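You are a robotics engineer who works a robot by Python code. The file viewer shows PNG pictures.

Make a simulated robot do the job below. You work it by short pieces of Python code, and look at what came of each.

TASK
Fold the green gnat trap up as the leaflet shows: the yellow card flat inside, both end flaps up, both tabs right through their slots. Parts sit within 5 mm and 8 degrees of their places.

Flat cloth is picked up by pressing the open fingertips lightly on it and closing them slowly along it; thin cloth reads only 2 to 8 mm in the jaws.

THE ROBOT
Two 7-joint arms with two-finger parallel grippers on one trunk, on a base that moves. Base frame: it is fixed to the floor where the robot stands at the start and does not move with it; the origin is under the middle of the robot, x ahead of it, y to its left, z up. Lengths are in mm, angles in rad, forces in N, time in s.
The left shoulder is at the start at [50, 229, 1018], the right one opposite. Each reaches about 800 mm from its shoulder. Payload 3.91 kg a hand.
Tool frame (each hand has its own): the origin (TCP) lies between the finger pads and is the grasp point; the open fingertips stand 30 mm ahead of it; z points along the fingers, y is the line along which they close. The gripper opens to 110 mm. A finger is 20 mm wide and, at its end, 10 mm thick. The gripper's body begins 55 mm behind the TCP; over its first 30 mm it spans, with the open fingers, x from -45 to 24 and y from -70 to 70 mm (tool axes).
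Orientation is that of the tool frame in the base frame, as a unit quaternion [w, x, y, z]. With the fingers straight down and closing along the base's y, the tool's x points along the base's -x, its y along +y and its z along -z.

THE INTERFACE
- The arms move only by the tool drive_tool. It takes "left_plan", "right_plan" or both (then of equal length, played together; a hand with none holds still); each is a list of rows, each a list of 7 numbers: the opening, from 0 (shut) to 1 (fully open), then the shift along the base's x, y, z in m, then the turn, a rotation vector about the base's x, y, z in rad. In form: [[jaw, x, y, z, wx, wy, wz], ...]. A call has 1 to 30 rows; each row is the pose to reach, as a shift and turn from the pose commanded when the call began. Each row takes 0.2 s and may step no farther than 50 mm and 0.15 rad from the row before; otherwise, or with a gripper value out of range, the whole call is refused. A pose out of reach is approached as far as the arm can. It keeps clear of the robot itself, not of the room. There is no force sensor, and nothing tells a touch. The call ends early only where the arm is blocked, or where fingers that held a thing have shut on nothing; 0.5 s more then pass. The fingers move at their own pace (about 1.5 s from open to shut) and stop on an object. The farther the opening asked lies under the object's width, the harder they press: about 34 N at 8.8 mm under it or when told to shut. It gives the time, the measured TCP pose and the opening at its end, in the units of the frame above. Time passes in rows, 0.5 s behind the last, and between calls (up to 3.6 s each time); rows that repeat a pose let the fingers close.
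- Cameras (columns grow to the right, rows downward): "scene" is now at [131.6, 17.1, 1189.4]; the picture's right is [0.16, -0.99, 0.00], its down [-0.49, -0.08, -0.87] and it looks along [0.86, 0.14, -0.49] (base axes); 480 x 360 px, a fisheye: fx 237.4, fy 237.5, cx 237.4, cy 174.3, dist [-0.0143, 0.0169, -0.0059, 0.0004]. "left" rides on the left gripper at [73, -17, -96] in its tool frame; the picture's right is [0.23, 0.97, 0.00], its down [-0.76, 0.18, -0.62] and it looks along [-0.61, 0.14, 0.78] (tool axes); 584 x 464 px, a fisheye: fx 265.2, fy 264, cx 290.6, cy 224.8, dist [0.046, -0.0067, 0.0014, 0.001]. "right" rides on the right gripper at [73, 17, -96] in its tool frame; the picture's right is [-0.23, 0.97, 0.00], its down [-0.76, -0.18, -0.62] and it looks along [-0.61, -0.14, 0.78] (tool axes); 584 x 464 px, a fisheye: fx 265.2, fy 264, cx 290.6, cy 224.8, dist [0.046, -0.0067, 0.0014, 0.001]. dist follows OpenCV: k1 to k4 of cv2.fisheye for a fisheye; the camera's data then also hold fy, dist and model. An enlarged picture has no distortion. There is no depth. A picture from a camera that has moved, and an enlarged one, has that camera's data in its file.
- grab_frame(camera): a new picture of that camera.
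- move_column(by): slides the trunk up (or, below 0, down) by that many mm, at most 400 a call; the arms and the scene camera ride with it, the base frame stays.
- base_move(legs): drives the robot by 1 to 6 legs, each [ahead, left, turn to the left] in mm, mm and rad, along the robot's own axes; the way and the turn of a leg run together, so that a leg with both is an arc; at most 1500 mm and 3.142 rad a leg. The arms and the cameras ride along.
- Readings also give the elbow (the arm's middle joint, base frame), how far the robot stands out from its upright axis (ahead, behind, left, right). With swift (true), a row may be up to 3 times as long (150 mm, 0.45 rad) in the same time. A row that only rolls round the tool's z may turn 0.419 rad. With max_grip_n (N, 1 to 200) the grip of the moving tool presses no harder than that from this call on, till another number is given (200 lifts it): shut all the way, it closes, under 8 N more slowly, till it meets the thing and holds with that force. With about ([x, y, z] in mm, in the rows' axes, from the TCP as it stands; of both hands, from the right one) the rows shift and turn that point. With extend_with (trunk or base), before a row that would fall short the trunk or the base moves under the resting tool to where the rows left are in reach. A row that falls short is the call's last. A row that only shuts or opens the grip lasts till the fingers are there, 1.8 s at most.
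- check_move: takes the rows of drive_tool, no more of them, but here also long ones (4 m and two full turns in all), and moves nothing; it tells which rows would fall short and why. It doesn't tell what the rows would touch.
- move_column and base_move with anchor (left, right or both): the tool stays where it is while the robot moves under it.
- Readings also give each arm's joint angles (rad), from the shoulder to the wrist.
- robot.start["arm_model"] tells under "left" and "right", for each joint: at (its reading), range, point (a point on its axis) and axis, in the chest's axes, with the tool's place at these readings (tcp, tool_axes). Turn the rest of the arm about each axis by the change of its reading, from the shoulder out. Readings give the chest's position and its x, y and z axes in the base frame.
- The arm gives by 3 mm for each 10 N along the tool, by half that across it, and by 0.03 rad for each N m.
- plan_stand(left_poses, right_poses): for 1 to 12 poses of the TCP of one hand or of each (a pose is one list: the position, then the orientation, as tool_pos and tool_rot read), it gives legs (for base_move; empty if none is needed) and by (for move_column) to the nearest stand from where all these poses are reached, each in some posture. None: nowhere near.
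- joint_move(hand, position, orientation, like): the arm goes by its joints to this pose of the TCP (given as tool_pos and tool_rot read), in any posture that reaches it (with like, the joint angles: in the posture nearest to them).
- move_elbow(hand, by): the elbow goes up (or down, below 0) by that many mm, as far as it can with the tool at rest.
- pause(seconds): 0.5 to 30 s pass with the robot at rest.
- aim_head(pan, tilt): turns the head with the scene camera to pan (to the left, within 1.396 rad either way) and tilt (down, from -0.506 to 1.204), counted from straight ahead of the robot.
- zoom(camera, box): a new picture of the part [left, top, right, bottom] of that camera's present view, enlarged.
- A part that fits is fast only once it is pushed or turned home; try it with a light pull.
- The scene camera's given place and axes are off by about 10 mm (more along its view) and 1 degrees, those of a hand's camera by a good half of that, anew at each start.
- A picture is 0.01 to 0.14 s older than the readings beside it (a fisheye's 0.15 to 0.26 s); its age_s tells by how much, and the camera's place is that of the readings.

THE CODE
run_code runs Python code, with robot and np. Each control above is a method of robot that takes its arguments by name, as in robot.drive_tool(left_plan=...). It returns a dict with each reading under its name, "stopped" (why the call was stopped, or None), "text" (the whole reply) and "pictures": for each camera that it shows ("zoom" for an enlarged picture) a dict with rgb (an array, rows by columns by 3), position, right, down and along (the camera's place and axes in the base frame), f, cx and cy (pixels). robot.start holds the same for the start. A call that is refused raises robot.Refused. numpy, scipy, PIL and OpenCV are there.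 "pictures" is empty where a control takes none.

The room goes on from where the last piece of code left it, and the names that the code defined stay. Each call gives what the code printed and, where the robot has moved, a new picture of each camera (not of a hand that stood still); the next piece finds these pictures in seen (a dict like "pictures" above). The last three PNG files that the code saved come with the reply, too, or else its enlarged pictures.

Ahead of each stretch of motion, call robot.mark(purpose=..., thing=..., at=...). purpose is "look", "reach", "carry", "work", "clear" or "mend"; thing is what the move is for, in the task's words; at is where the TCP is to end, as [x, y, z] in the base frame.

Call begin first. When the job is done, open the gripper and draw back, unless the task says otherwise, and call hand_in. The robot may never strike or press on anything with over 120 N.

Request:
begin()

```text
The code runs in /workdir/runs/start0.
clock: 0.0
left_tool_pos: [377.3, 178.9, 1198.1]
left_tool_rot: [0.0, -0.001, 1.0, 0.0]
left_gripper_width: 110.1
left_joint angles: [2.585, 0.56, -1.836, 1.382, 2.374, -2.011, 0.894]
left_elbow: [199.3, 379.1, 1247.8]
right_tool_pos: [399.3, -121.6, 1193.4]
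right_tool_rot: [0.0, 0.001, 1.0, 0.001]
right_gripper_width: 110.1
right_joint angles: [2.457, 0.407, -1.702, 1.264, -0.829, 2.011, -2.166]
right_elbow: [237.0, -332.4, 1244.3]
trunk travel left (down, up): [-238.0, 265.0]
robot x, y, heading: [-1.4, -0.0, 0.001]
stands out: [446.0, 295.0, 447.0, 400.0]
chest position: [0.7, 0.7, 1018.2]
chest axes: [[1.0, 0.0, 0.0], [0.0, 1.0, 0.0], [0.0, 0.0, 1.0]]
head pan, tilt: [0.166, 0.515]
at 0 s; pictures: scene, right, left
```

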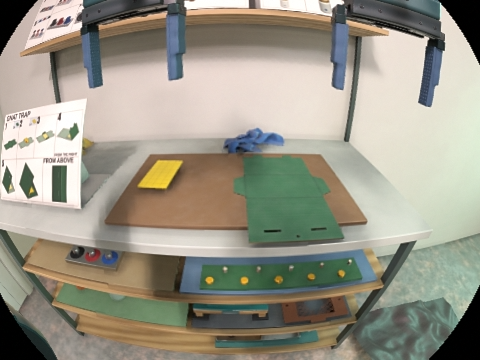

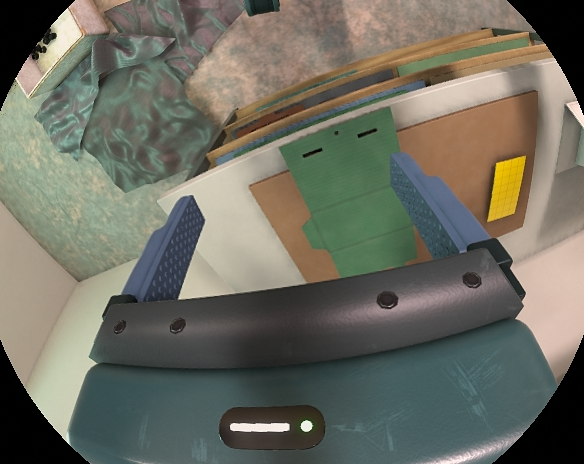

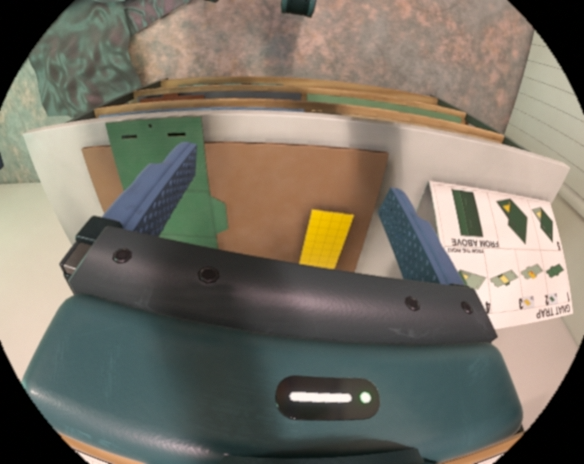

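```python
from PIL import Image
def save(p,name,scale=1):
    im=Image.fromarray(p['rgb'] if isinstance(p,dict) else p)
    if scale!=1: im=im.resize((int(im.width*scale),int(im.height*scale)),Image.LANCZOS)
    im.save(name)
print(robot.start.keys())
print({k:v for k,v in robot.start['pictures']['scene'].items() if k!='rgb'})
z1=robot.zoom(camera='scene',box=[0,95,110,215]); print(z1['text']); print(z1['pictures']['zoom']['rgb'].shape)
z2=robot.zoom(camera='scene',box=[220,140,360,250])
z3=robot.zoom(camera='left',box=[420,170,584,330])
print({k:v for k,v in z2['pictures']['zoom'].items() if k!='rgb'})
```

```text
dict_keys(['stopped', 'text', 'clock', 'left_tool_pos', 'left_tool_rot', 'left_gripper_width', 'left_joint angles', 'left_elbow', 'right_tool_pos', 'right_tool_rot', 'right_gripper_width', 'right_joint angles', 'right_elbow', 'trunk travel left (down, up)', 'robot x, y, heading', 'stands out', 'chest position', 'chest axes', 'head pan, tilt', 'pictures', 'arm_model'])
{'position': array([ 131.6,   17.1, 1189.4]), 'right': array([ 0.1647, -0.9863,  0.    ]), 'down': array([-0.4857, -0.0811, -0.8704]), 'along': array([ 0.8585,  0.1433, -0.4924]), 'f': 237.4, 'cx': 237.4, 'cy': 174.3, 'fy': 237.5, 'dist': array([-0.0143,  0.0169, -0.0059,  0.0004]), 'model': 'fisheye', 'age_s': 0.181}
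1.87 times; it has an f, cx and cy of its own
(480, 480, 3)
{'position': array([ 131.6,   17.1, 1189.4]), 'right': array([ 0.1647, -0.9863,  0.    ]), 'down': array([-0.4857, -0.0811, -0.8704]), 'along': array([ 0.8585,  0.1433, -0.4924]), 'f': 716.8, 'cx': 54.3, 'cy': 166.3, 'age_s': 0.181}
at 0 s; pictures: 002_zoom.png, 003_zoom.png, 004_zoom.png
```

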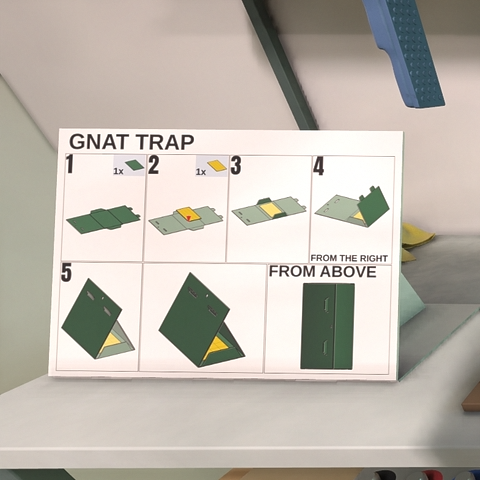

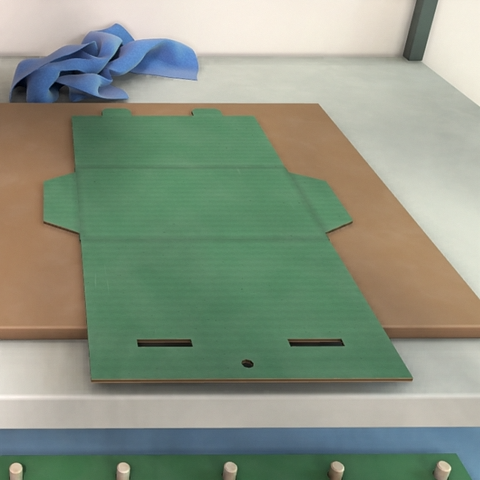

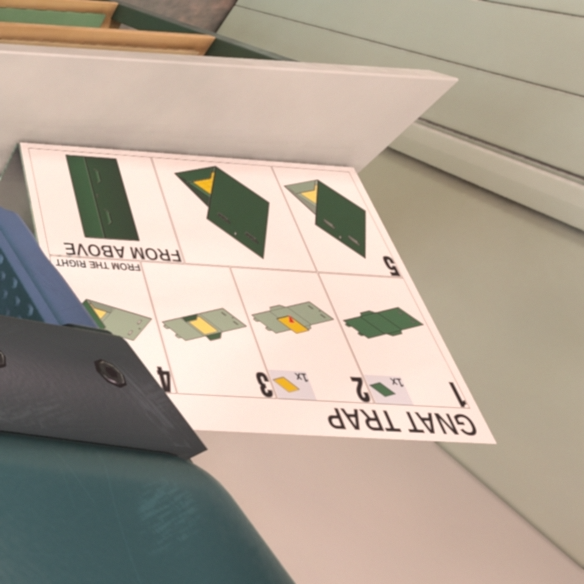

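```python
def zs(cam,box,name,scale=2):
    z=robot.zoom(camera=cam,box=box); p=z['pictures']['zoom']; save(p,name,scale); print(z['text']); return p
zs('scene',[0,117,40,157],'a.png');zs('scene',[35,112,85,162],'b.png');zs('scene',[0,157,50,207],'c.png')
```

```text
3.90 times; it has an f, cx and cy of its own
4.59 times; it has an f, cx and cy of its own
3.54 times; it has an f, cx and cy of its own
at 0 s; pictures: a.png, b.png, c.png
```

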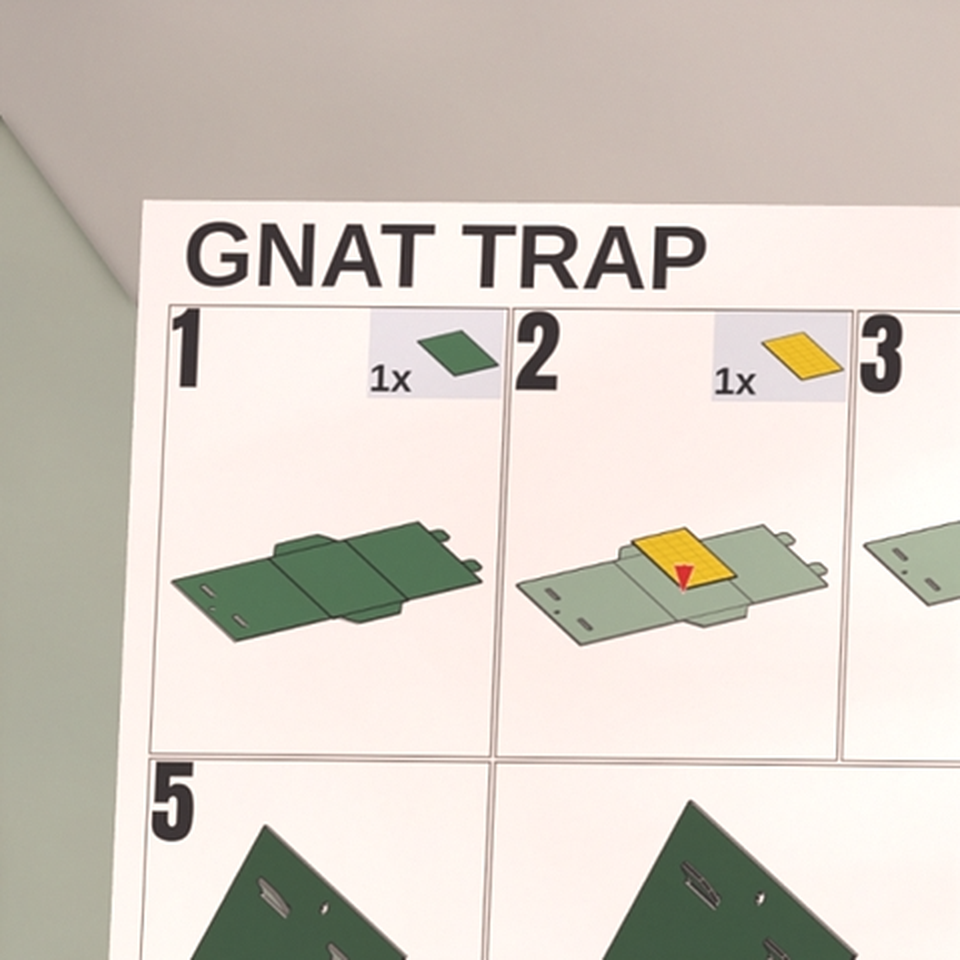

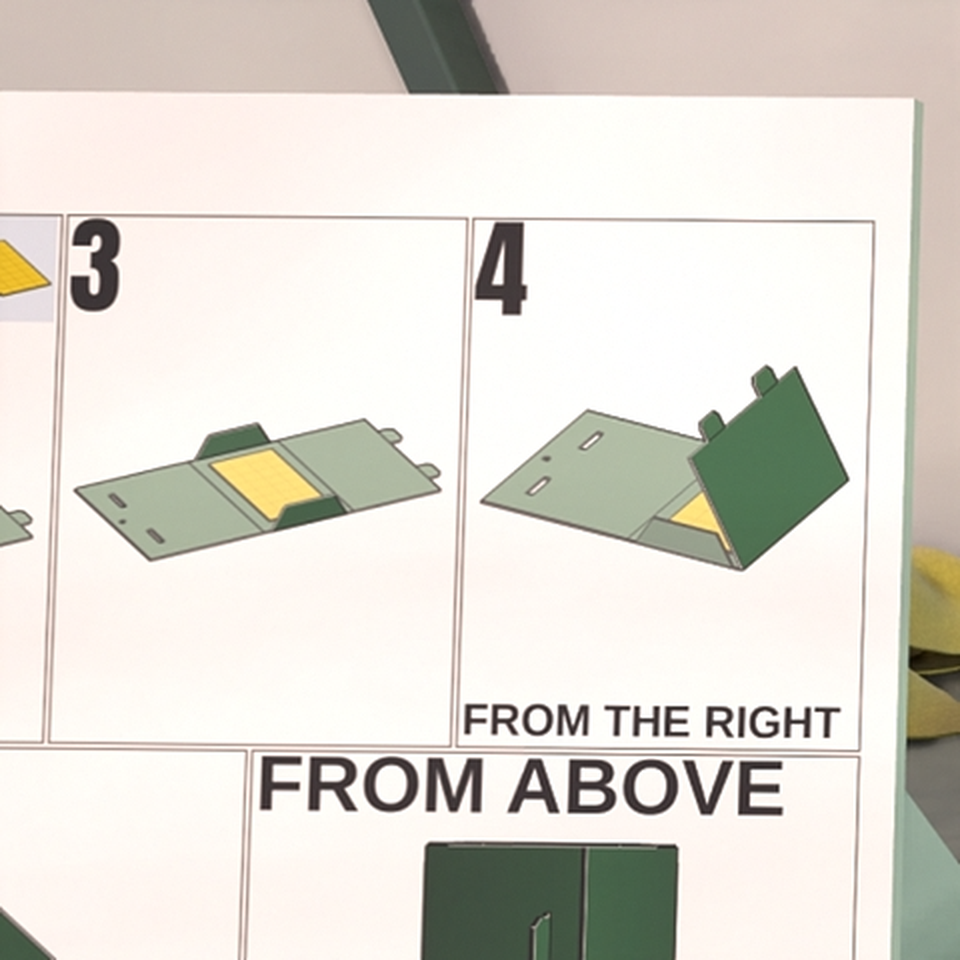

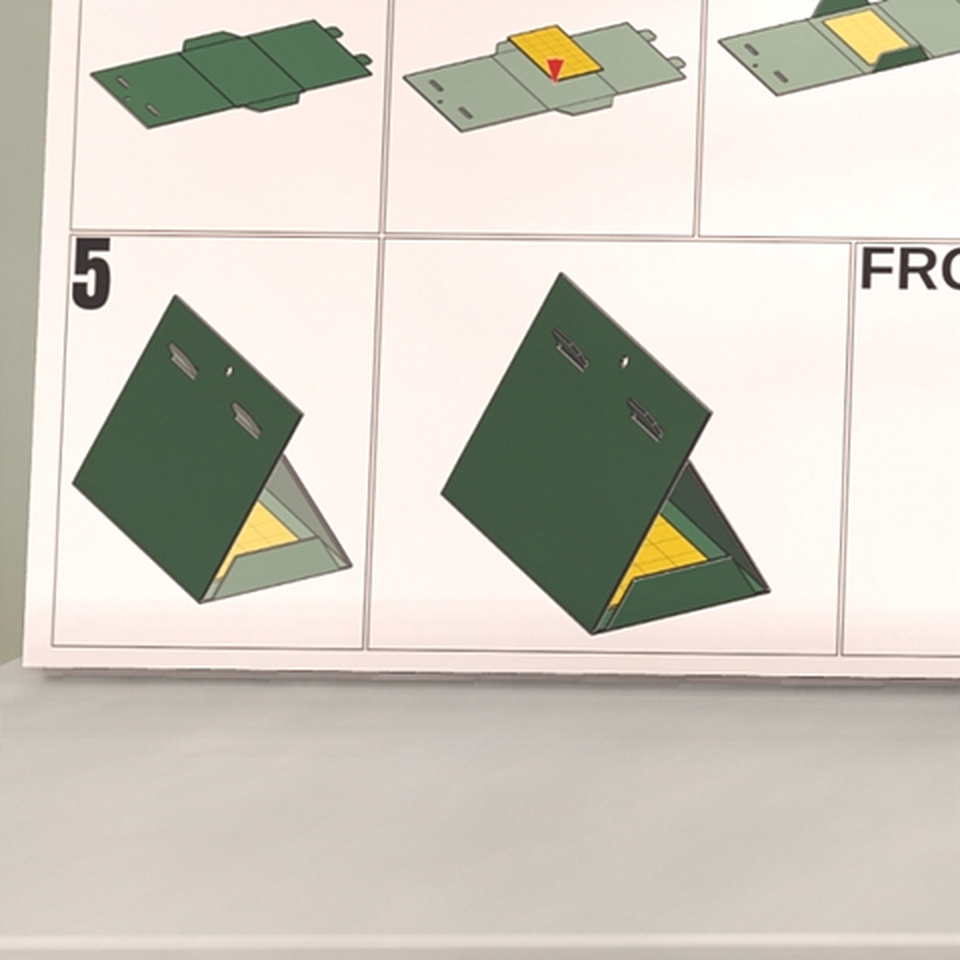

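```python
zs('scene',[17,163,47,203],'a.png');zs('scene',[42,160,82,210],'b.png');zs('scene',[54,120,82,146],'c.png')
```

```text
6.42 times; it has an f, cx and cy of its own
6.22 times; it has an f, cx and cy of its own
7.54 times; it has an f, cx and cy of its own
at 0 s; pictures: a.png, b.png, c.png
```

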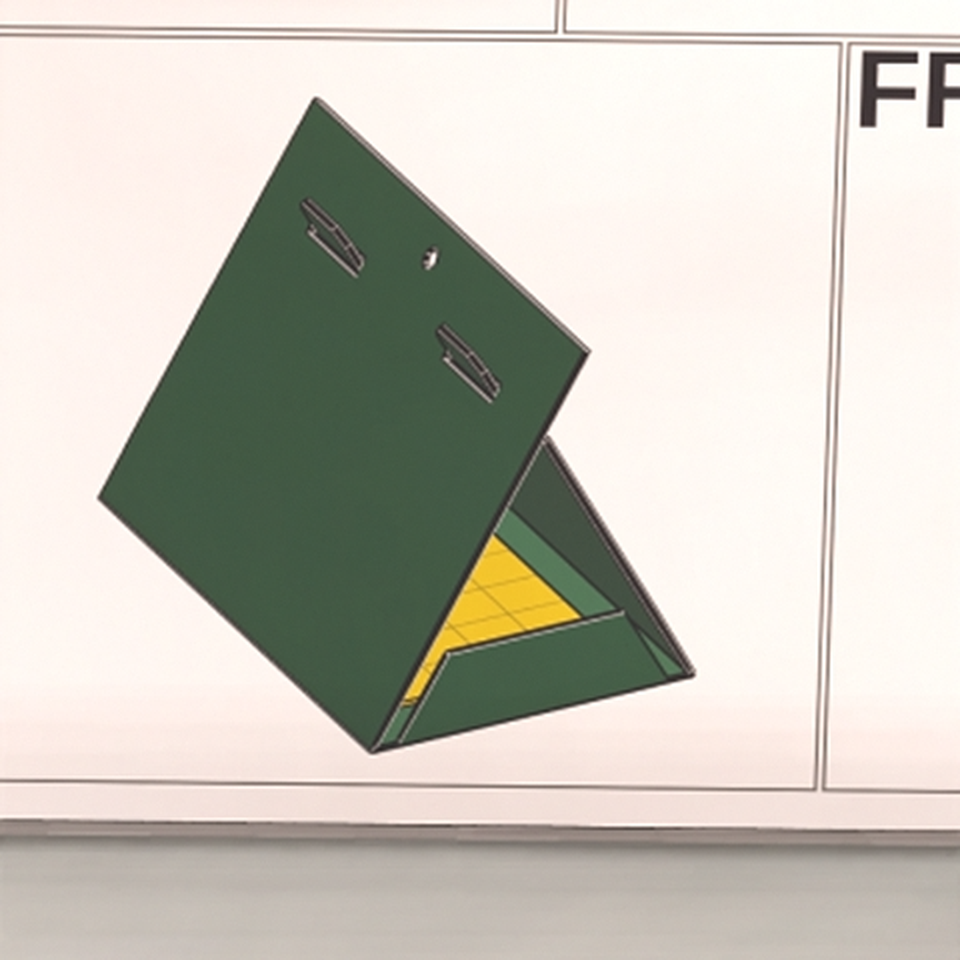

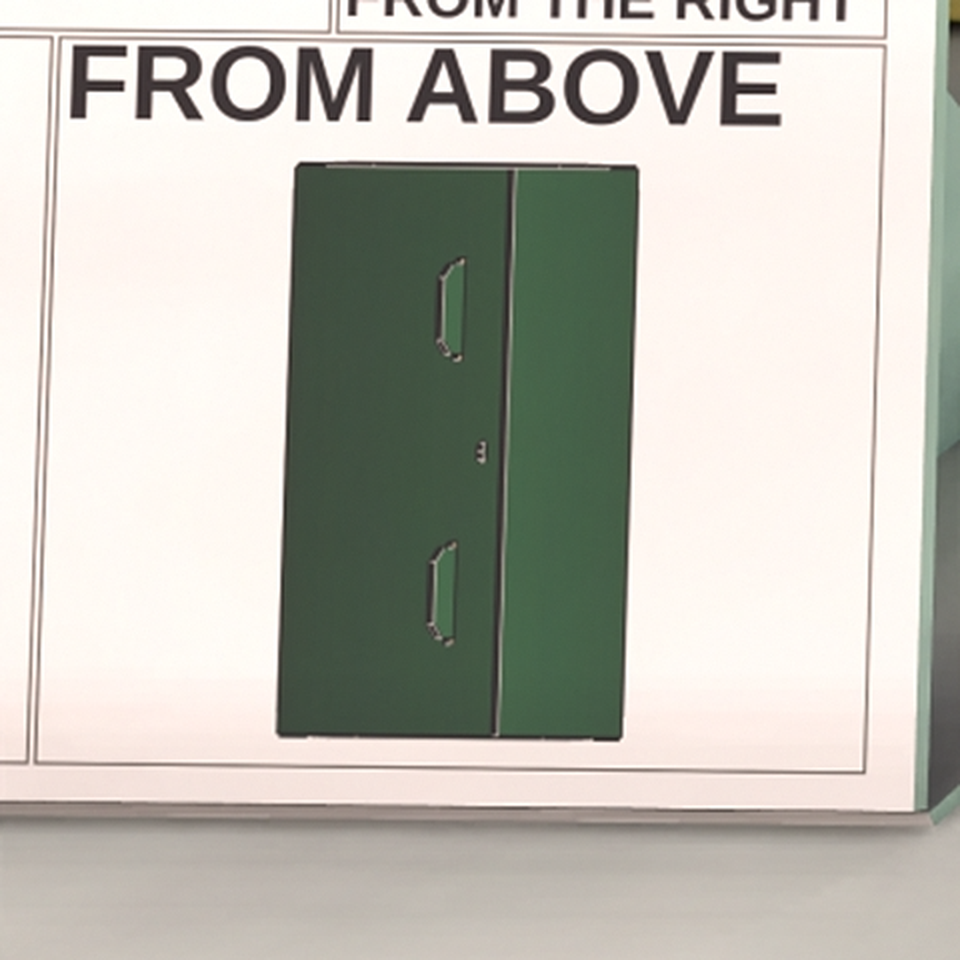

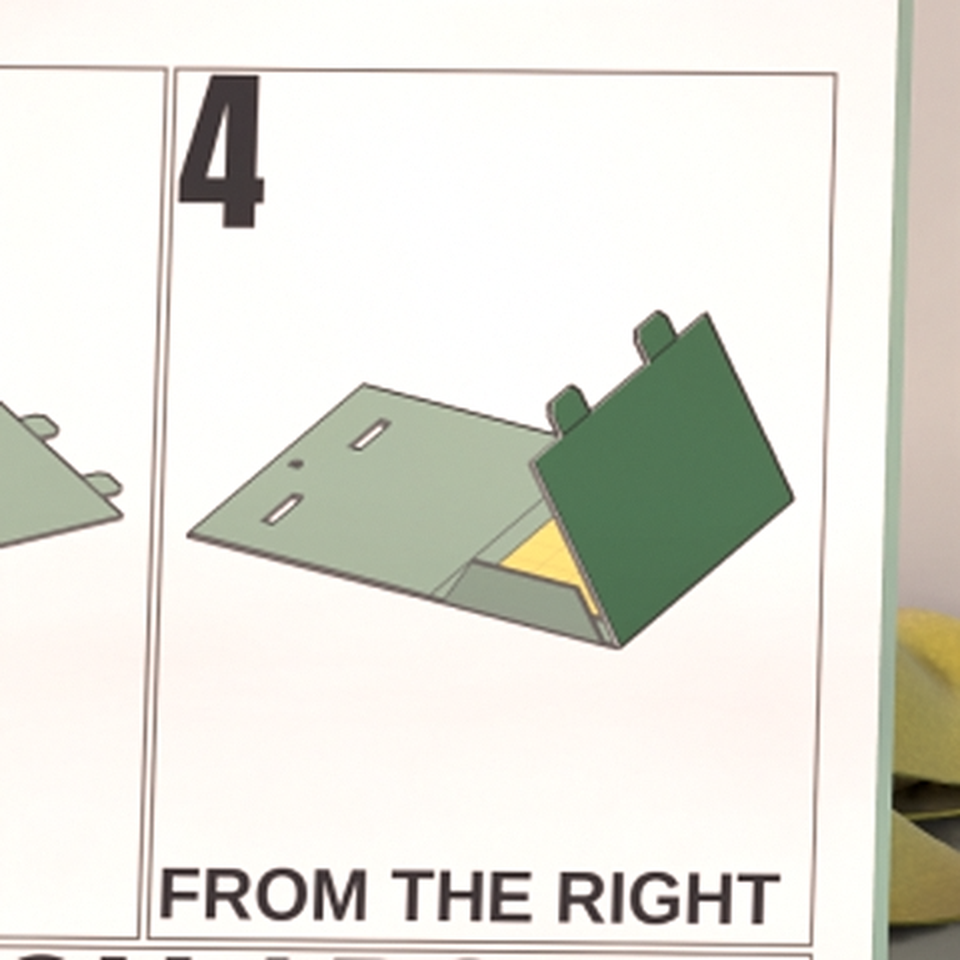

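```python
Zcard=zs('scene',[130,145,190,205],'a.png');Ztab=zs('scene',[238,135,318,195],'b.png');Zslot=zs('scene',[240,180,350,260],'c.png')
```

```text
7.03 times; it has an f, cx and cy of its own
5.70 times; it has an f, cx and cy of its own
3.81 times; it has an f, cx and cy of its own
at 0 s; pictures: a.png, b.png, c.png
```

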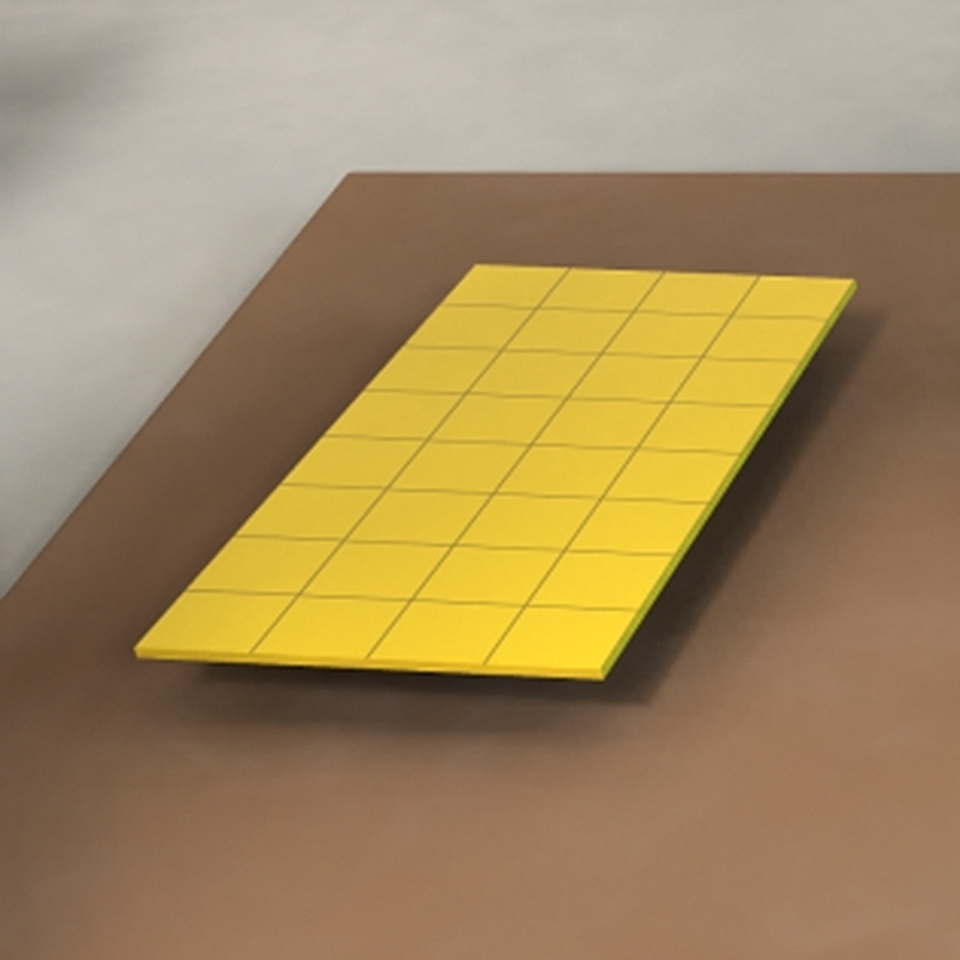

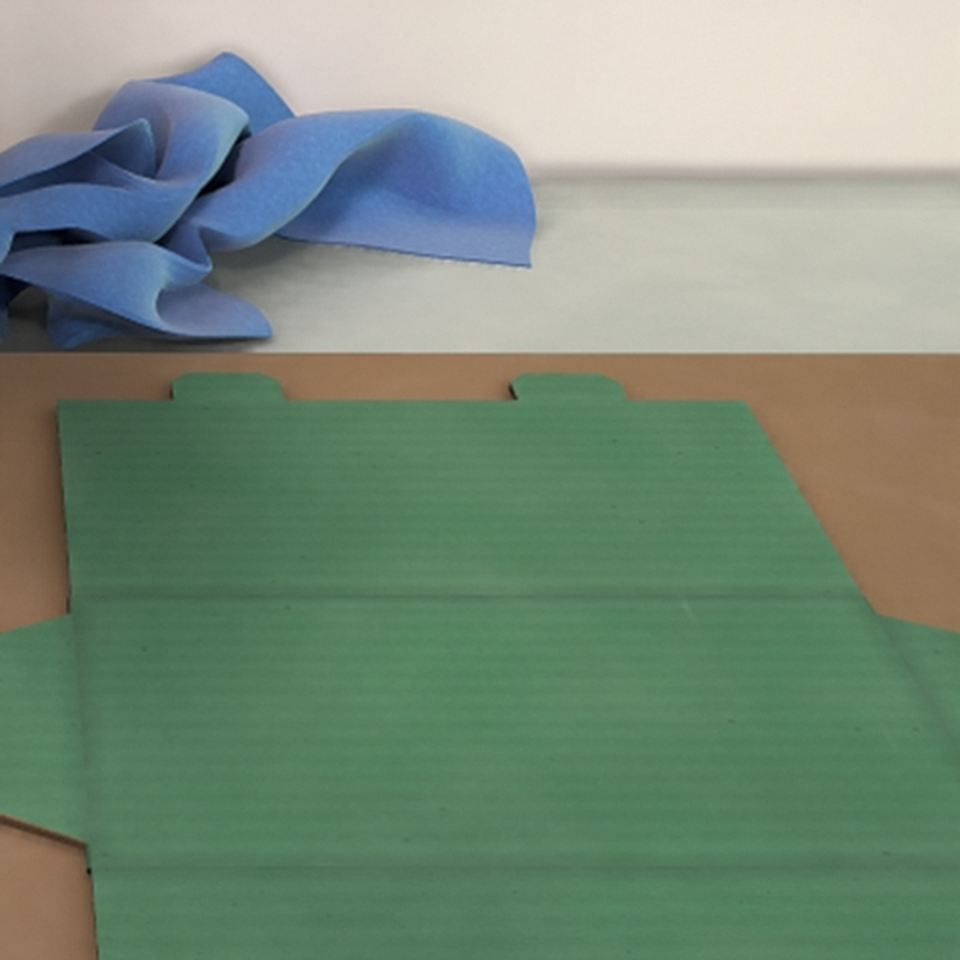

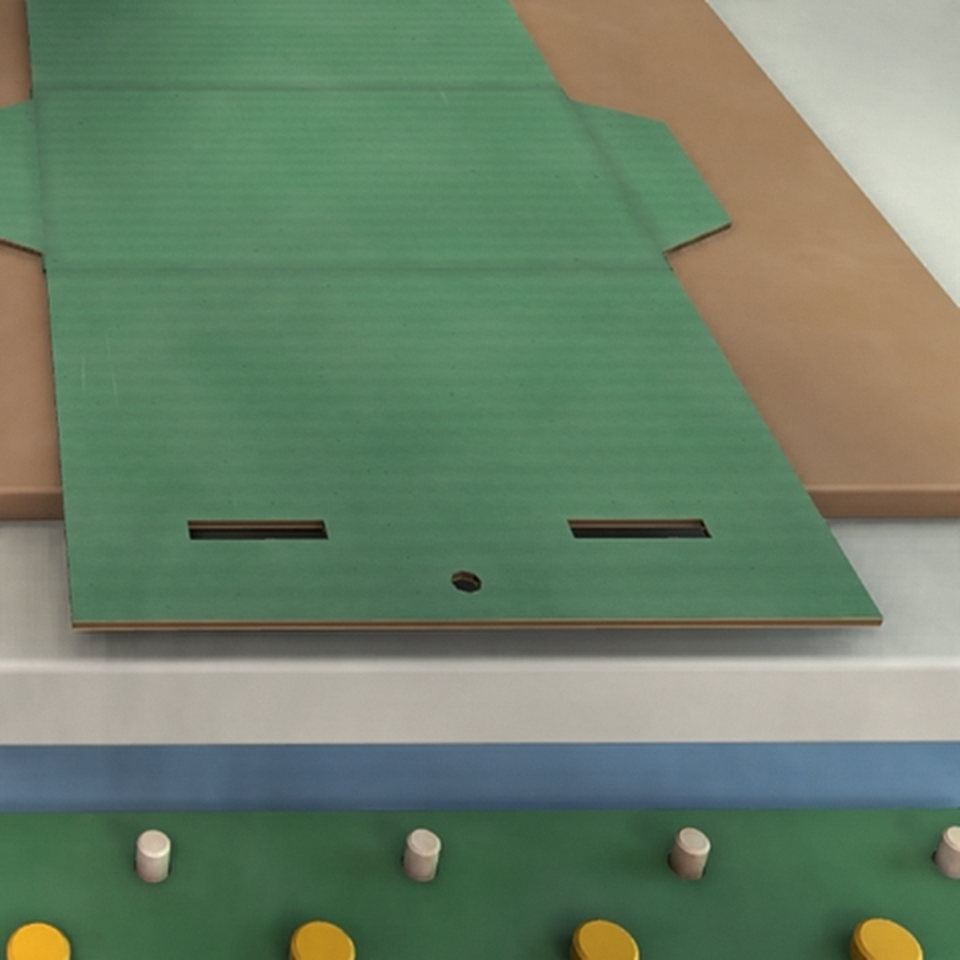

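```python
Rz=zs('right',[265,100,435,280],'a.png',1.6);Lz=zs('left',[95,100,245,260],'b.png',1.6);Lc=zs('left',[280,190,380,290],'c.png',1.6)
for p in (Rz,Lz,Lc,Zcard,Ztab,Zslot): print({k:v for k,v in p.items() if k!='rgb'},p['rgb'].shape)
```

```text
2.78 times; it has an f, cx and cy of its own
2.81 times; it has an f, cx and cy of its own
5.55 times; it has an f, cx and cy of its own
{'position': array([ 326.6, -104.4, 1288.2]), 'right': array([0.2294, 0.9733, 0.0016]), 'down': array([ 0.7612, -0.1804,  0.6228]), 'along': array([ 0.6065, -0.1417, -0.7824]), 'f': 738.3, 'cx': 92.5, 'cy': 412.3, 'age_s': 0.215} (584, 584, 3)
{'position': array([ 303.6,  162.8, 1293.8]), 'right': array([-2.277e-01,  9.737e-01, -6.000e-04]), 'down': array([0.7617, 0.1785, 0.6229]), 'along': array([ 0.6066,  0.1415, -0.7823]), 'f': 744.9, 'cx': 713.8, 'cy': 461.0, 'age_s': 0.185} (584, 584, 3)
{'position': array([ 303.6,  162.8, 1293.8]), 'right': array([-2.277e-01,  9.737e-01, -6.000e-04]), 'down': array([0.7617, 0.1785, 0.6229]), 'along': array([ 0.6066,  0.1415, -0.7823]), 'f': 1471.3, 'cx': 60.7, 'cy': 201.1, 'age_s': 0.185} (584, 584, 3)
{'position': array([ 131.6,   17.1, 1189.4]), 'right': array([ 0.1647, -0.9863,  0.    ]), 'down': array([-0.4857, -0.0811, -0.8704]), 'along': array([ 0.8585,  0.1433, -0.4924]), 'f': 1668.1, 'cx': 817.5, 'cy': 234.4, 'age_s': 0.181} (480, 480, 3)
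{'position': array([ 131.6,   17.1, 1189.4]), 'right': array([ 0.1647, -0.9863,  0.    ]), 'down': array([-0.4857, -0.0811, -0.8704]), 'along': array([ 0.8585,  0.1433, -0.4924]), 'f': 1354.0, 'cx': -3.9, 'cy': 296.1, 'age_s': 0.181} (480, 480, 3)
{'position': array([ 131.6,   17.1, 1189.4]), 'right': array([ 0.1647, -0.9863,  0.    ]), 'down': array([-0.4857, -0.0811, -0.8704]), 'along': array([ 0.8585,  0.1433, -0.4924]), 'f': 903.6, 'cx': -10.1, 'cy': 42.5, 'age_s': 0.181} (480, 480, 3)
at 0 s; pictures: a.png, b.png, c.png
```

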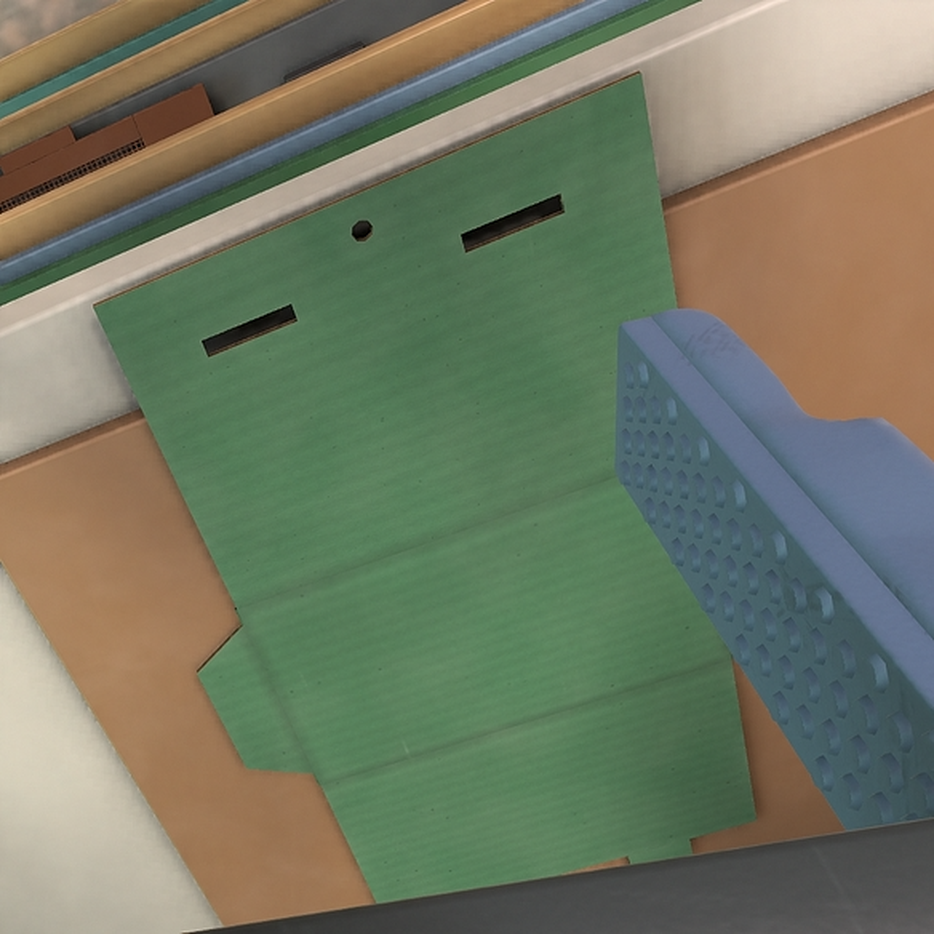

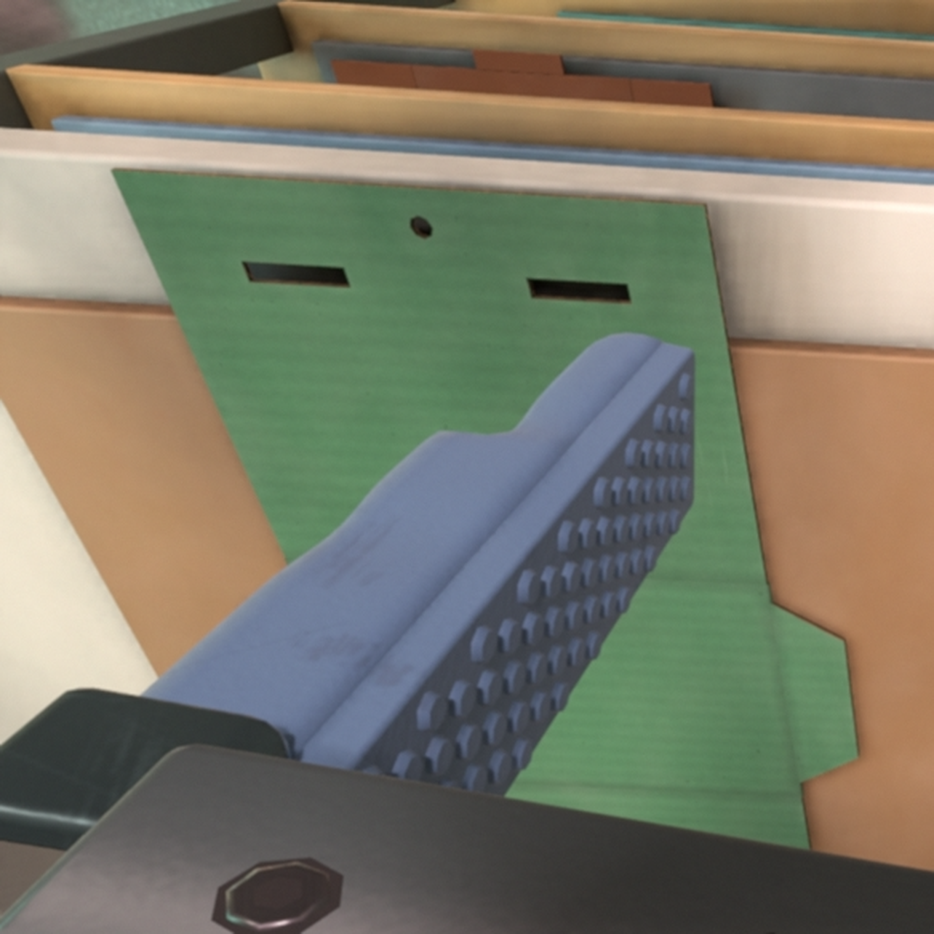

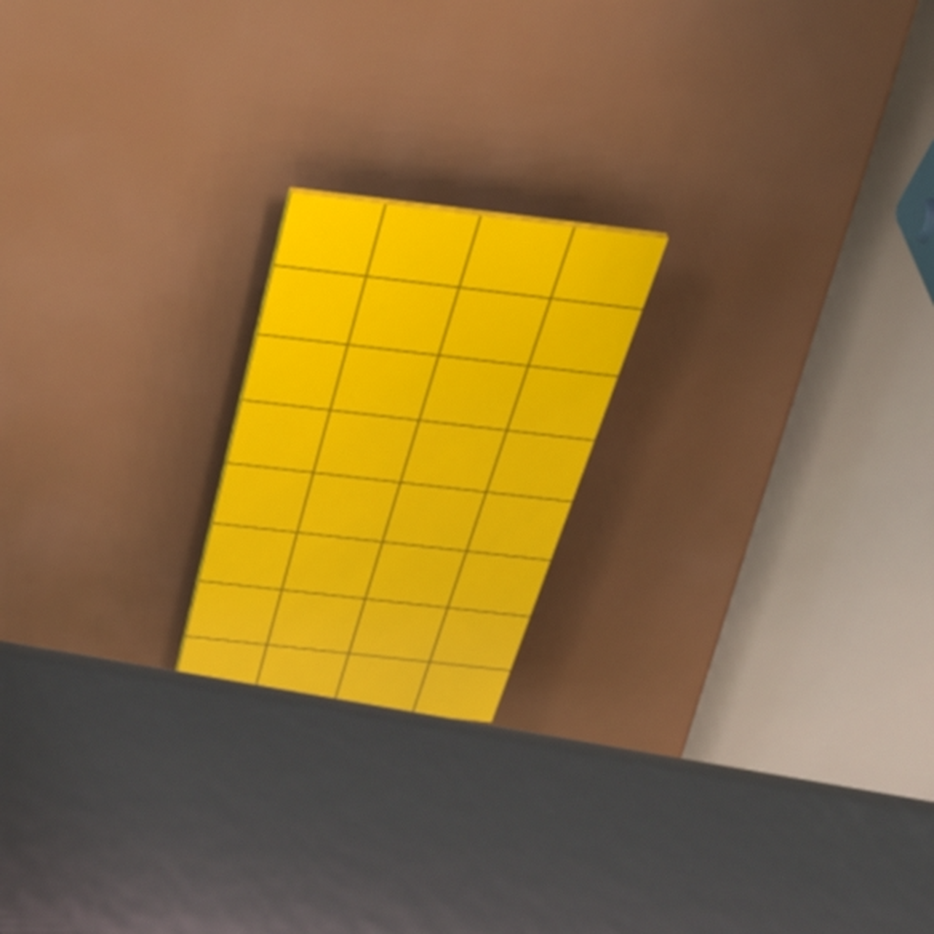

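```python
import cv2
from scipy.spatial.transform import Rotation as Rot
def ray(p,u,v,s=1):
    u=(u+.5)/s-.5; v=(v+.5)/s-.5
    if p.get('model')=='fisheye':
        K=np.array([[p['f'],0,p['cx']],[0,p['fy'],p['cy']],[0,0,1]])
        x,y=cv2.fisheye.undistortPoints(np.array([[[u,v]]],float),K,np.array(p['dist'],float))[0,0]
    else: x=(u-p['cx'])/p['f']; y=(v-p['cy'])/p['f']
    d=p['along']+x*p['right']+y*p['down']; return np.array(p['position'],float),d/np.linalg.norm(d)
def tri(*rs):
    A=np.zeros((3,3));b=np.zeros(3)
    for o,d in rs:
        M=np.eye(3)-np.outer(d,d);A+=M;b+=M@o
    X=np.linalg.solve(A,b); return X.round(1),[round(float(np.linalg.norm(np.cross(X-o,d))),1) for o,d in rs]
def onz(r,z):
    o,d=r; return (o+d*(z-o[2])/d[2]).round(1)
def proj(p,X,s=1):
    D=np.array(X,float)-p['position']; c=np.array([D@p['right'],D@p['down'],D@p['along']])
    if p.get('model')=='fisheye':
        r=np.hypot(c[0],c[1]);th=np.arctan2(r,c[2]);k=p['dist'];td=th*(1+k[0]*th**2+k[1]*th**4+k[2]*th**6+k[3]*th**8)
        u=p['f']*td*c[0]/r+p['cx'];v=p['fy']*td*c[1]/r+p['cy']
    else: u=p['f']*c[0]/c[2]+p['cx'];v=p['f']*c[1]/c[2]+p['cy']
    return np.array([(u+.5)*s-.5,(v+.5)*s-.5])
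np.set_printoptions(suppress=True,precision=3)
print('near-left',tri(ray(Zslot,72,623,2),ray(Rz,640,73,1.6),ray(Lz,707,206,1.6)))
print('near-right',tri(ray(Zslot,882,619,2),ray(Rz,94,305,1.6),ray(Lz,112,170,1.6)))
print('hole',tri(ray(Zslot,466,581,2),ray(Rz,362,231,1.6),ray(Lz,421,227,1.6)))
print('RL only',tri(ray(Rz,362,231,1.6),ray(Lz,421,227,1.6)),tri(ray(Rz,640,73,1.6),ray(Lz,707,206,1.6)),tri(ray(Rz,94,305,1.6),ray(Lz,112,170,1.6)))
print('rflap',tri(ray(Zslot,731,223,2),ray(Rz,198,672,1.6)),tri(ray(Zslot,665,122,2),ray(Rz,245,767,1.6)))
print('farleft',tri(ray(Ztab,57,401,2),ray(Rz,756,819,1.6)))
print('card',tri(ray(Zcard,135,650,2),ray(Lc,668,237,1.6)),tri(ray(Zcard,603,670,2),ray(Lc,290,192,1.6)))
Rc=zs('right',[465,140,550,235],'a.png',1.6)
Zall=zs('scene',[222,130,352,260],'b.png',2)
```

```text
near-left (array([453.4,  41.7, 852.2]), [6.6, 5.6, 4.2])
near-right (array([ 489.2, -158.3,  851.6]), [7.5, 6.1, 5.0])
hole (array([484. , -56.2, 852.8]), [7.2, 5.9, 4.9])
RL only (array([485.4, -61. , 847. ]), [3.5, 3.5]) (array([454.8,  38.4, 845.4]), [3.1, 3.1]) (array([ 490.8, -164.9,  844.8]), [3.5, 3.5])
rflap (array([ 694.8, -160.3,  833.7]), [4.8, 4.8]) (array([ 766.1, -149.4,  831.9]), [5.0, 5.0])
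farleft (array([869.4, 117.8, 832.7]), [3.4, 3.4])
card (array([576.4, 357.5, 873.4]), [1.2, 1.2]) (array([582.6, 272.4, 874.6]), [1.6, 1.6])
3.19 times; it has an f, cx and cy of its own
3.25 times; it has an f, cx and cy of its own
at 0 s; pictures: a.png, b.png
```

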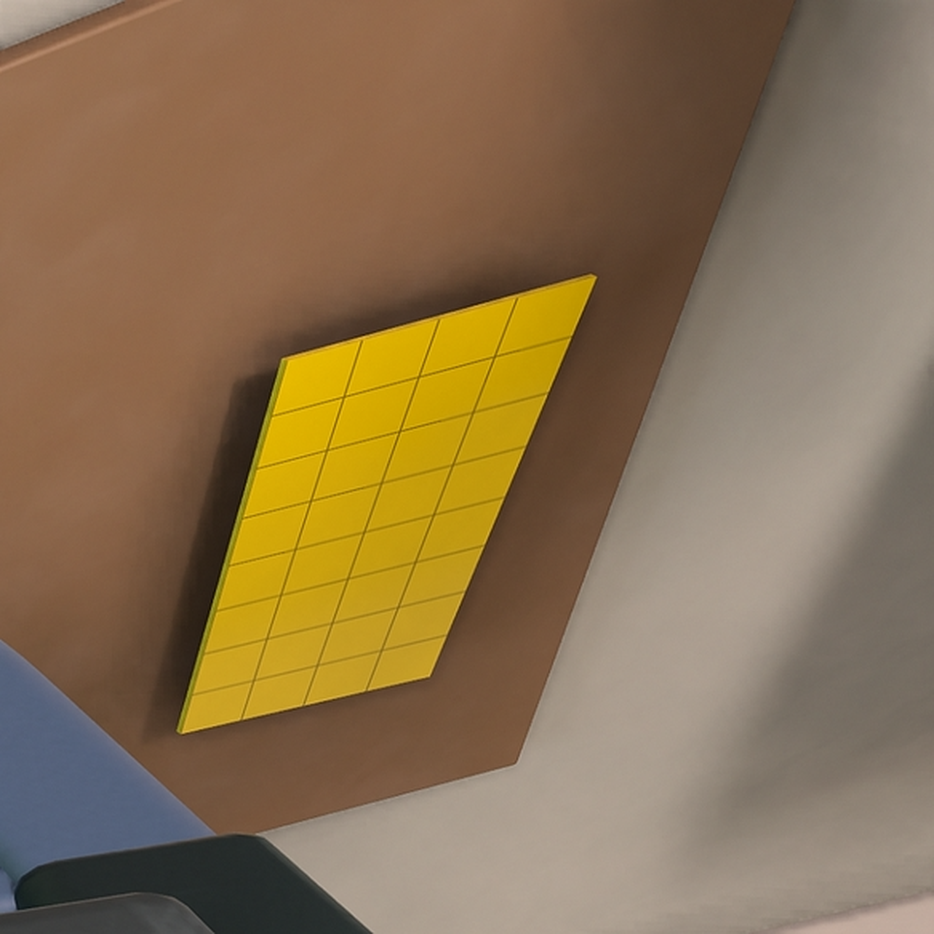

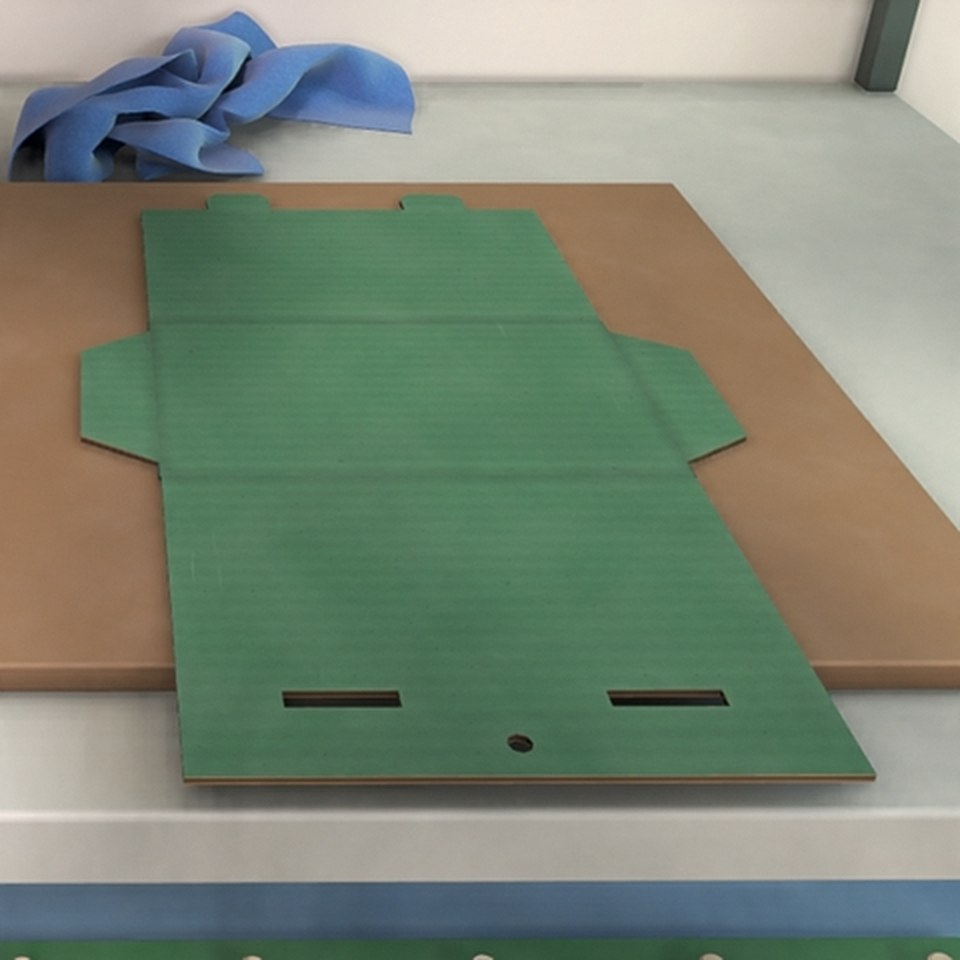

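```python
from scipy.optimize import least_squares
OBS=[]
def ob(cam,p,s,**pts):
    for k,(u,v) in pts.items(): OBS.append((cam,p,s,k,np.array([u,v],float)))
ob('scene',Zall,2,t_nl=(183,775),t_nr=(875,774),t_hole=(520,743),t_rf1=(746,437),t_rf2=(690,351),t_lf1=(80,437),t_lf2=(81,352),t_fl=(141,211),t_fr=(535,210),t_lb1=(159,461),t_rb1=(688,460),t_lb2=(149,331),t_rb2=(609,330),
   t_sl1=(282,691),t_sl2=(398,691),t_sl3=(402,707),t_sl4=(284,707),t_sr1=(607,690),t_sr2=(723,690),t_sr3=(730,706),t_sr4=(613,706),b_fr=(673,184))
ob('right',Rz,1.6,t_nl=(640,73),t_nr=(94,305),t_hole=(362,231),t_rf1=(198,672),t_rf2=(245,767),t_fl=(756,819),t_rb1=(242,626),t_rb2=(313,773),t_sl1=(565,211),t_sl2=(466,252),t_sl3=(461,235),t_sl4=(561,194),t_sr1=(298,321),t_sr2=(208,358),t_sr3=(201,342),t_sr4=(292,304))
ob('left',Lz,1.6,t_nl=(707,206),t_nr=(112,170),t_hole=(421,227),t_lf1=(845,640),t_lf2=(858,757),t_lb1=(771,602),t_lb2=(802,783),t_sl1=(631,304),t_sl2=(531,298),t_sl3=(527,279),t_sl4=(628,284),t_sr1=(351,287),t_sr2=(250,281),t_sr3=(242,261),t_sr4=(344,267))
ob('scene',Zcard,2,c_nl=(135,650),c_nr=(603,670),c_fl=(474,264),c_fr=(854,279),b_fl=(348,172))
ob('left',Lc,1.6,c_nl=(668,238),c_nr=(290,193))
ob('right',Rc,1.6,c_nl=(596,278),c_nr=(286,361),c_fl=(430,677),c_fr=(182,733),b_fl=(517,764))
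CAMS=['scene','left','right']
CAL={c:np.zeros(6) for c in CAMS}
def corr(cam,p,e=None):
    e=CAL[cam] if e is None else e
    M=np.array([p['right'],p['down'],p['along']]).T
    q=dict(p); q['position']=p['position']+M@e[:3]; M2=M@Rot.from_rotvec(e[3:]).as_matrix()
    q['right'],q['down'],q['along']=M2.T; return q
EXTRA=[]
def BA(verbose=True):
    names=sorted({o[3] for o in OBS}); planes=sorted({n.split('_')[0] for n in names})
    z0={g:850. for g in planes}
    x0=[CAL[c] for c in CAMS]+[[z0[g] for g in planes]]
    for n in names:
        o=[o for o in OBS if o[3]==n][0]; x0.append(onz(ray(o[1],*o[4],o[2]),850)[:2])
    x0=np.concatenate(x0)
    def un(x):
        E={c:x[6*i:6*i+6] for i,c in enumerate(CAMS)}; Z={g:x[18+i] for i,g in enumerate(planes)}
        k=18+len(planes); P={n:np.array([x[k+2*i],x[k+2*i+1],Z[n.split('_')[0]]]) for i,n in enumerate(names)}
        return E,Z,P
    def res(x):
        E,Z,P=un(x); r=[]; cache={}
        for cam,p,s,k,uv in OBS:
            if id(p) not in cache: cache[id(p)]=corr(cam,p,E[cam])
            r+=list((proj(cache[id(p)],P[k],s)-uv)/(p['f']*s)/0.001)
        for c in CAMS:
            f=1 if c=='scene' else .55
            r+=list(E[c][:3]/(np.array([5,5,8])*f))+list(E[c][3:]/(0.01*f))
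        for fn in EXTRA: r+=list(fn(E,Z,P))
        return np.array(r)
    s=least_squares(res,x0,x_scale='jac'); E,Z,P=un(s.x); sd=np.sqrt(np.diag(np.linalg.inv(s.jac.T@s.jac)))
    CAL.update(E)
    if verbose:
        print('rms',np.sqrt(np.mean(s.fun[:2*len(OBS)]**2)),'max',np.abs(s.fun).max()); print(E); print(Z,sd[18:18+len(planes)+2])
    return Z,P
Z,P=BA()
for k,v in P.items(): print(k,v.round(1))
```

```text
rms 0.3999931264275313 max 1.390150147565717
{'scene': array([ 5.197,  1.363, -5.055,  0.011,  0.006, -0.005]), 'left': array([-0.02 ,  2.368,  1.338, -0.001, -0.007, -0.007]), 'right': array([ 0.776, -2.111, -1.022,  0.003,  0.007,  0.005])}
{'b': np.float64(860.2310107522137), 'c': np.float64(876.2611761434038), 't': np.float64(863.4283654124878)} [6.976 6.466 6.377 8.981 7.146]
b_fl [811.5 438.1 860.2]
b_fr [ 918.6 -166.3  860.2]
c_fl [737.2 365.9 876.3]
c_fr [744.3 282.2 876.3]
c_nl [579.2 352.  876.3]
c_nr [586.7 267.9 876.3]
t_fl [828.5 105.5 863.4]
t_fr [864.6 -90.4 863.4]
t_hole [480.4 -57.  863.4]
t_lb1 [607.4  67.2 863.4]
t_lb2 [707.1  85.3 863.4]
t_lf1 [619.2  99.4 863.4]
t_lf2 [684.2 110.5 863.4]
t_nl [450.5  39.2 863.4]
t_nr [ 485.  -156.7  863.4]
t_rb1 [ 643.3 -130.1  863.4]
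t_rb2 [ 741.6 -112.4  863.4]
t_rf1 [ 664.4 -154.9  863.4]
t_rf2 [ 729.3 -144.5  863.4]
t_sl1 [490.5  13.6 863.4]
t_sl2 [496.8 -21.5 863.4]
t_sl3 [490.2 -22.6 863.4]
t_sl4 [483.8  12.5 863.4]
t_sr1 [508.  -84.5 863.4]
t_sr2 [ 514.4 -119.8  863.4]
t_sr3 [ 507.5 -120.9  863.4]
t_sr4 [501.1 -85.6 863.4]
at 0 s; pictures: none, as the robot has not moved
```

```python
import pprint; pprint.pprint(robot.start['arm_model'])
C=(P['t_lb1']+P['t_lb2']+P['t_rb1']+P['t_rb2'])/4
d=(P['t_fl']+P['t_fr']-P['t_nl']-P['t_nr']); TH=np.arctan2(d[1],d[0]); print(C,TH)
def loc(X): 
    D=np.array(X)-C; return np.array([D[0]*np.cos(TH)+D[1]*np.sin(TH),-D[0]*np.sin(TH)+D[1]*np.cos(TH),D[2]]).round(1)
def wld(a,b,h): return C+np.array([a*np.cos(TH)-b*np.sin(TH),a*np.sin(TH)+b*np.cos(TH),h])
for k,v in P.items(): print(k,loc(v))
q=corr('scene',Zall)
for n,uv,z in [('crease near',(420,477),0),('crease far',(380,321),0),('tab',(238,195),0),('board front',(100,664),-3),('table front',(100,812),-15)]: print(n,loc(onz(ray(q,*uv,2),C[2]+z)))
f1=zs('scene',[315,40,375,100],'a.png');f2=zs('scene',[145,30,205,90],'b.png');Zt2=zs('scene',[245,140,300,175],'c.png')
```

```text
{'left': {'at': [2.58448, 0.55955, -1.83539, 1.383, 2.37452, -2.0101, 0.89343],
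          'axis': [[0.0, -1.0, 0.0],
                   [-0.8488, 0.0, 0.5288],
                   [-0.4481, -0.5309, -0.7193],
                   [0.7458, 0.2216, -0.6282],
                   [-0.5679, 0.7045, -0.4257],
                   [-0.7786, -0.6275, 0.0003],
                   [-0.0001, 0.0005, 1.0]],
          'point': [[50.0, 164.6, 0.0],
                    [50.0, 229.0, 0.0],
                    [91.7, 278.4, 66.9],
                    [198.8, 377.2, 228.9],
                    [260.3, 323.1, 282.8],
                    [376.1, 179.4, 369.6],
                    [376.1, 179.3, 314.6]],
          'range': [[-1.15192, 2.96706],
                    [-0.40143, 2.56563],
                    [-2.56563, 2.56563],
                    [0.03491, 2.51327],
                    [-2.86234, 2.86234],
                    [-2.00713, 2.00713],
                    [-3.00197, 3.00197]],
          'slides': [False, False, False, False, False, False, False],
          'tcp': [376.1, 179.2, 179.6],
          'tool_axes': [[-1.0, -0.001, -0.0001],
                        [-0.001, 1.0, -0.0005],
                        [0.0001, -0.0005, -1.0]]},
 'right': {'at': [2.45725,
                  0.40614,
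                  -1.70205,
                  1.26292,
                  -0.82833,
                  2.00992,
                  -2.1656],
           'axis': [[0.0, -1.0, 0.0],
                    [0.7748, 0.0, -0.6322],
                    [0.5808, -0.3951, 0.7117],
                    [-0.7355, 0.1201, 0.6668],
                    [0.5086, 0.7482, 0.4261],
                    [-0.8271, 0.562, 0.0004],
                    [0.0002, 0.0011, -1.0]],
           'point': [[50.0, -164.6, 0.0],
                     [50.0, -229.0, 0.0],
                     [104.0, -265.7, 66.2],
                     [237.0, -333.3, 225.1],
                     [294.8, -274.5, 278.2],
                     [398.5, -121.9, 365.1],
                     [398.6, -121.8, 310.1]],
           'range': [[-1.15192, 2.96706],
                     [-0.40143, 2.56563],
                     [-2.56563, 2.56563],
                     [0.03491, 2.51327],
                     [-2.86234, 2.86234],
                     [-2.00713, 2.00713],
                     [-3.00197, 3.00197]],
           'slides': [False, False, False, False, False, False, False],
           'tcp': [398.6, -121.7, 175.1],
           'tool_axes': [[-1.0, 0.002, -0.0002],
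                         [0.002, 1.0, 0.0011],
                         [0.0002, 0.0011, -1.0]]}}
[674.835 -22.534 863.428] 0.173258883808685
b_fl [214.  430.2  -3.2]
b_fr [ 215.3 -183.7   -3.2]
c_fl [128.4 371.9  12.8]
c_fr [120.9 288.2  12.8]
c_nl [-29.6 385.4  12.8]
c_nr [-36.8 301.3  12.8]
t_fl [173.4  99.7   0. ]
t_fr [175.2 -99.6   0. ]
t_hole [-197.4   -0.4    0. ]
t_lb1 [-51. 100.   0.]
t_lb2 [ 50.3 100.6   0. ]
t_lf1 [-33.7 129.7   0. ]
t_lf2 [ 32.2 129.4   0. ]
t_nl [-210.3   99.5    0. ]
t_nr [-210.2  -99.4    0. ]
t_rb1 [ -49.6 -100.6    0. ]
t_rb2 [  50.2 -100.1    0. ]
t_rf1 [ -33.1 -128.6    0. ]
t_rf2 [  32.6 -129.5    0. ]
t_sl1 [-175.4   67.4    0. ]
t_sl2 [-175.2   31.7    0. ]
t_sl3 [-181.9   31.7    0. ]
t_sl4 [-182.1   67.4    0. ]
t_sr1 [-175.   -32.3    0. ]
t_sr2 [-174.8  -68.1    0. ]
t_sr3 [-181.8  -68.     0. ]
t_sr4 [-182.   -32.2    0. ]
crease near [-60.8   3.4  -0. ]
crease far [58.9 -1.6 -0. ]
tab [192.7  49.2  -0. ]
board front [-159.5  122.9   -3. ]
table front [-209.3  123.2  -15. ]
5.01 times; it has an f, cx and cy of its own
5.44 times; it has an f, cx and cy of its own
7.54 times; it has an f, cx and cy of its own
at 0 s; pictures: a.png, b.png, c.png
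```

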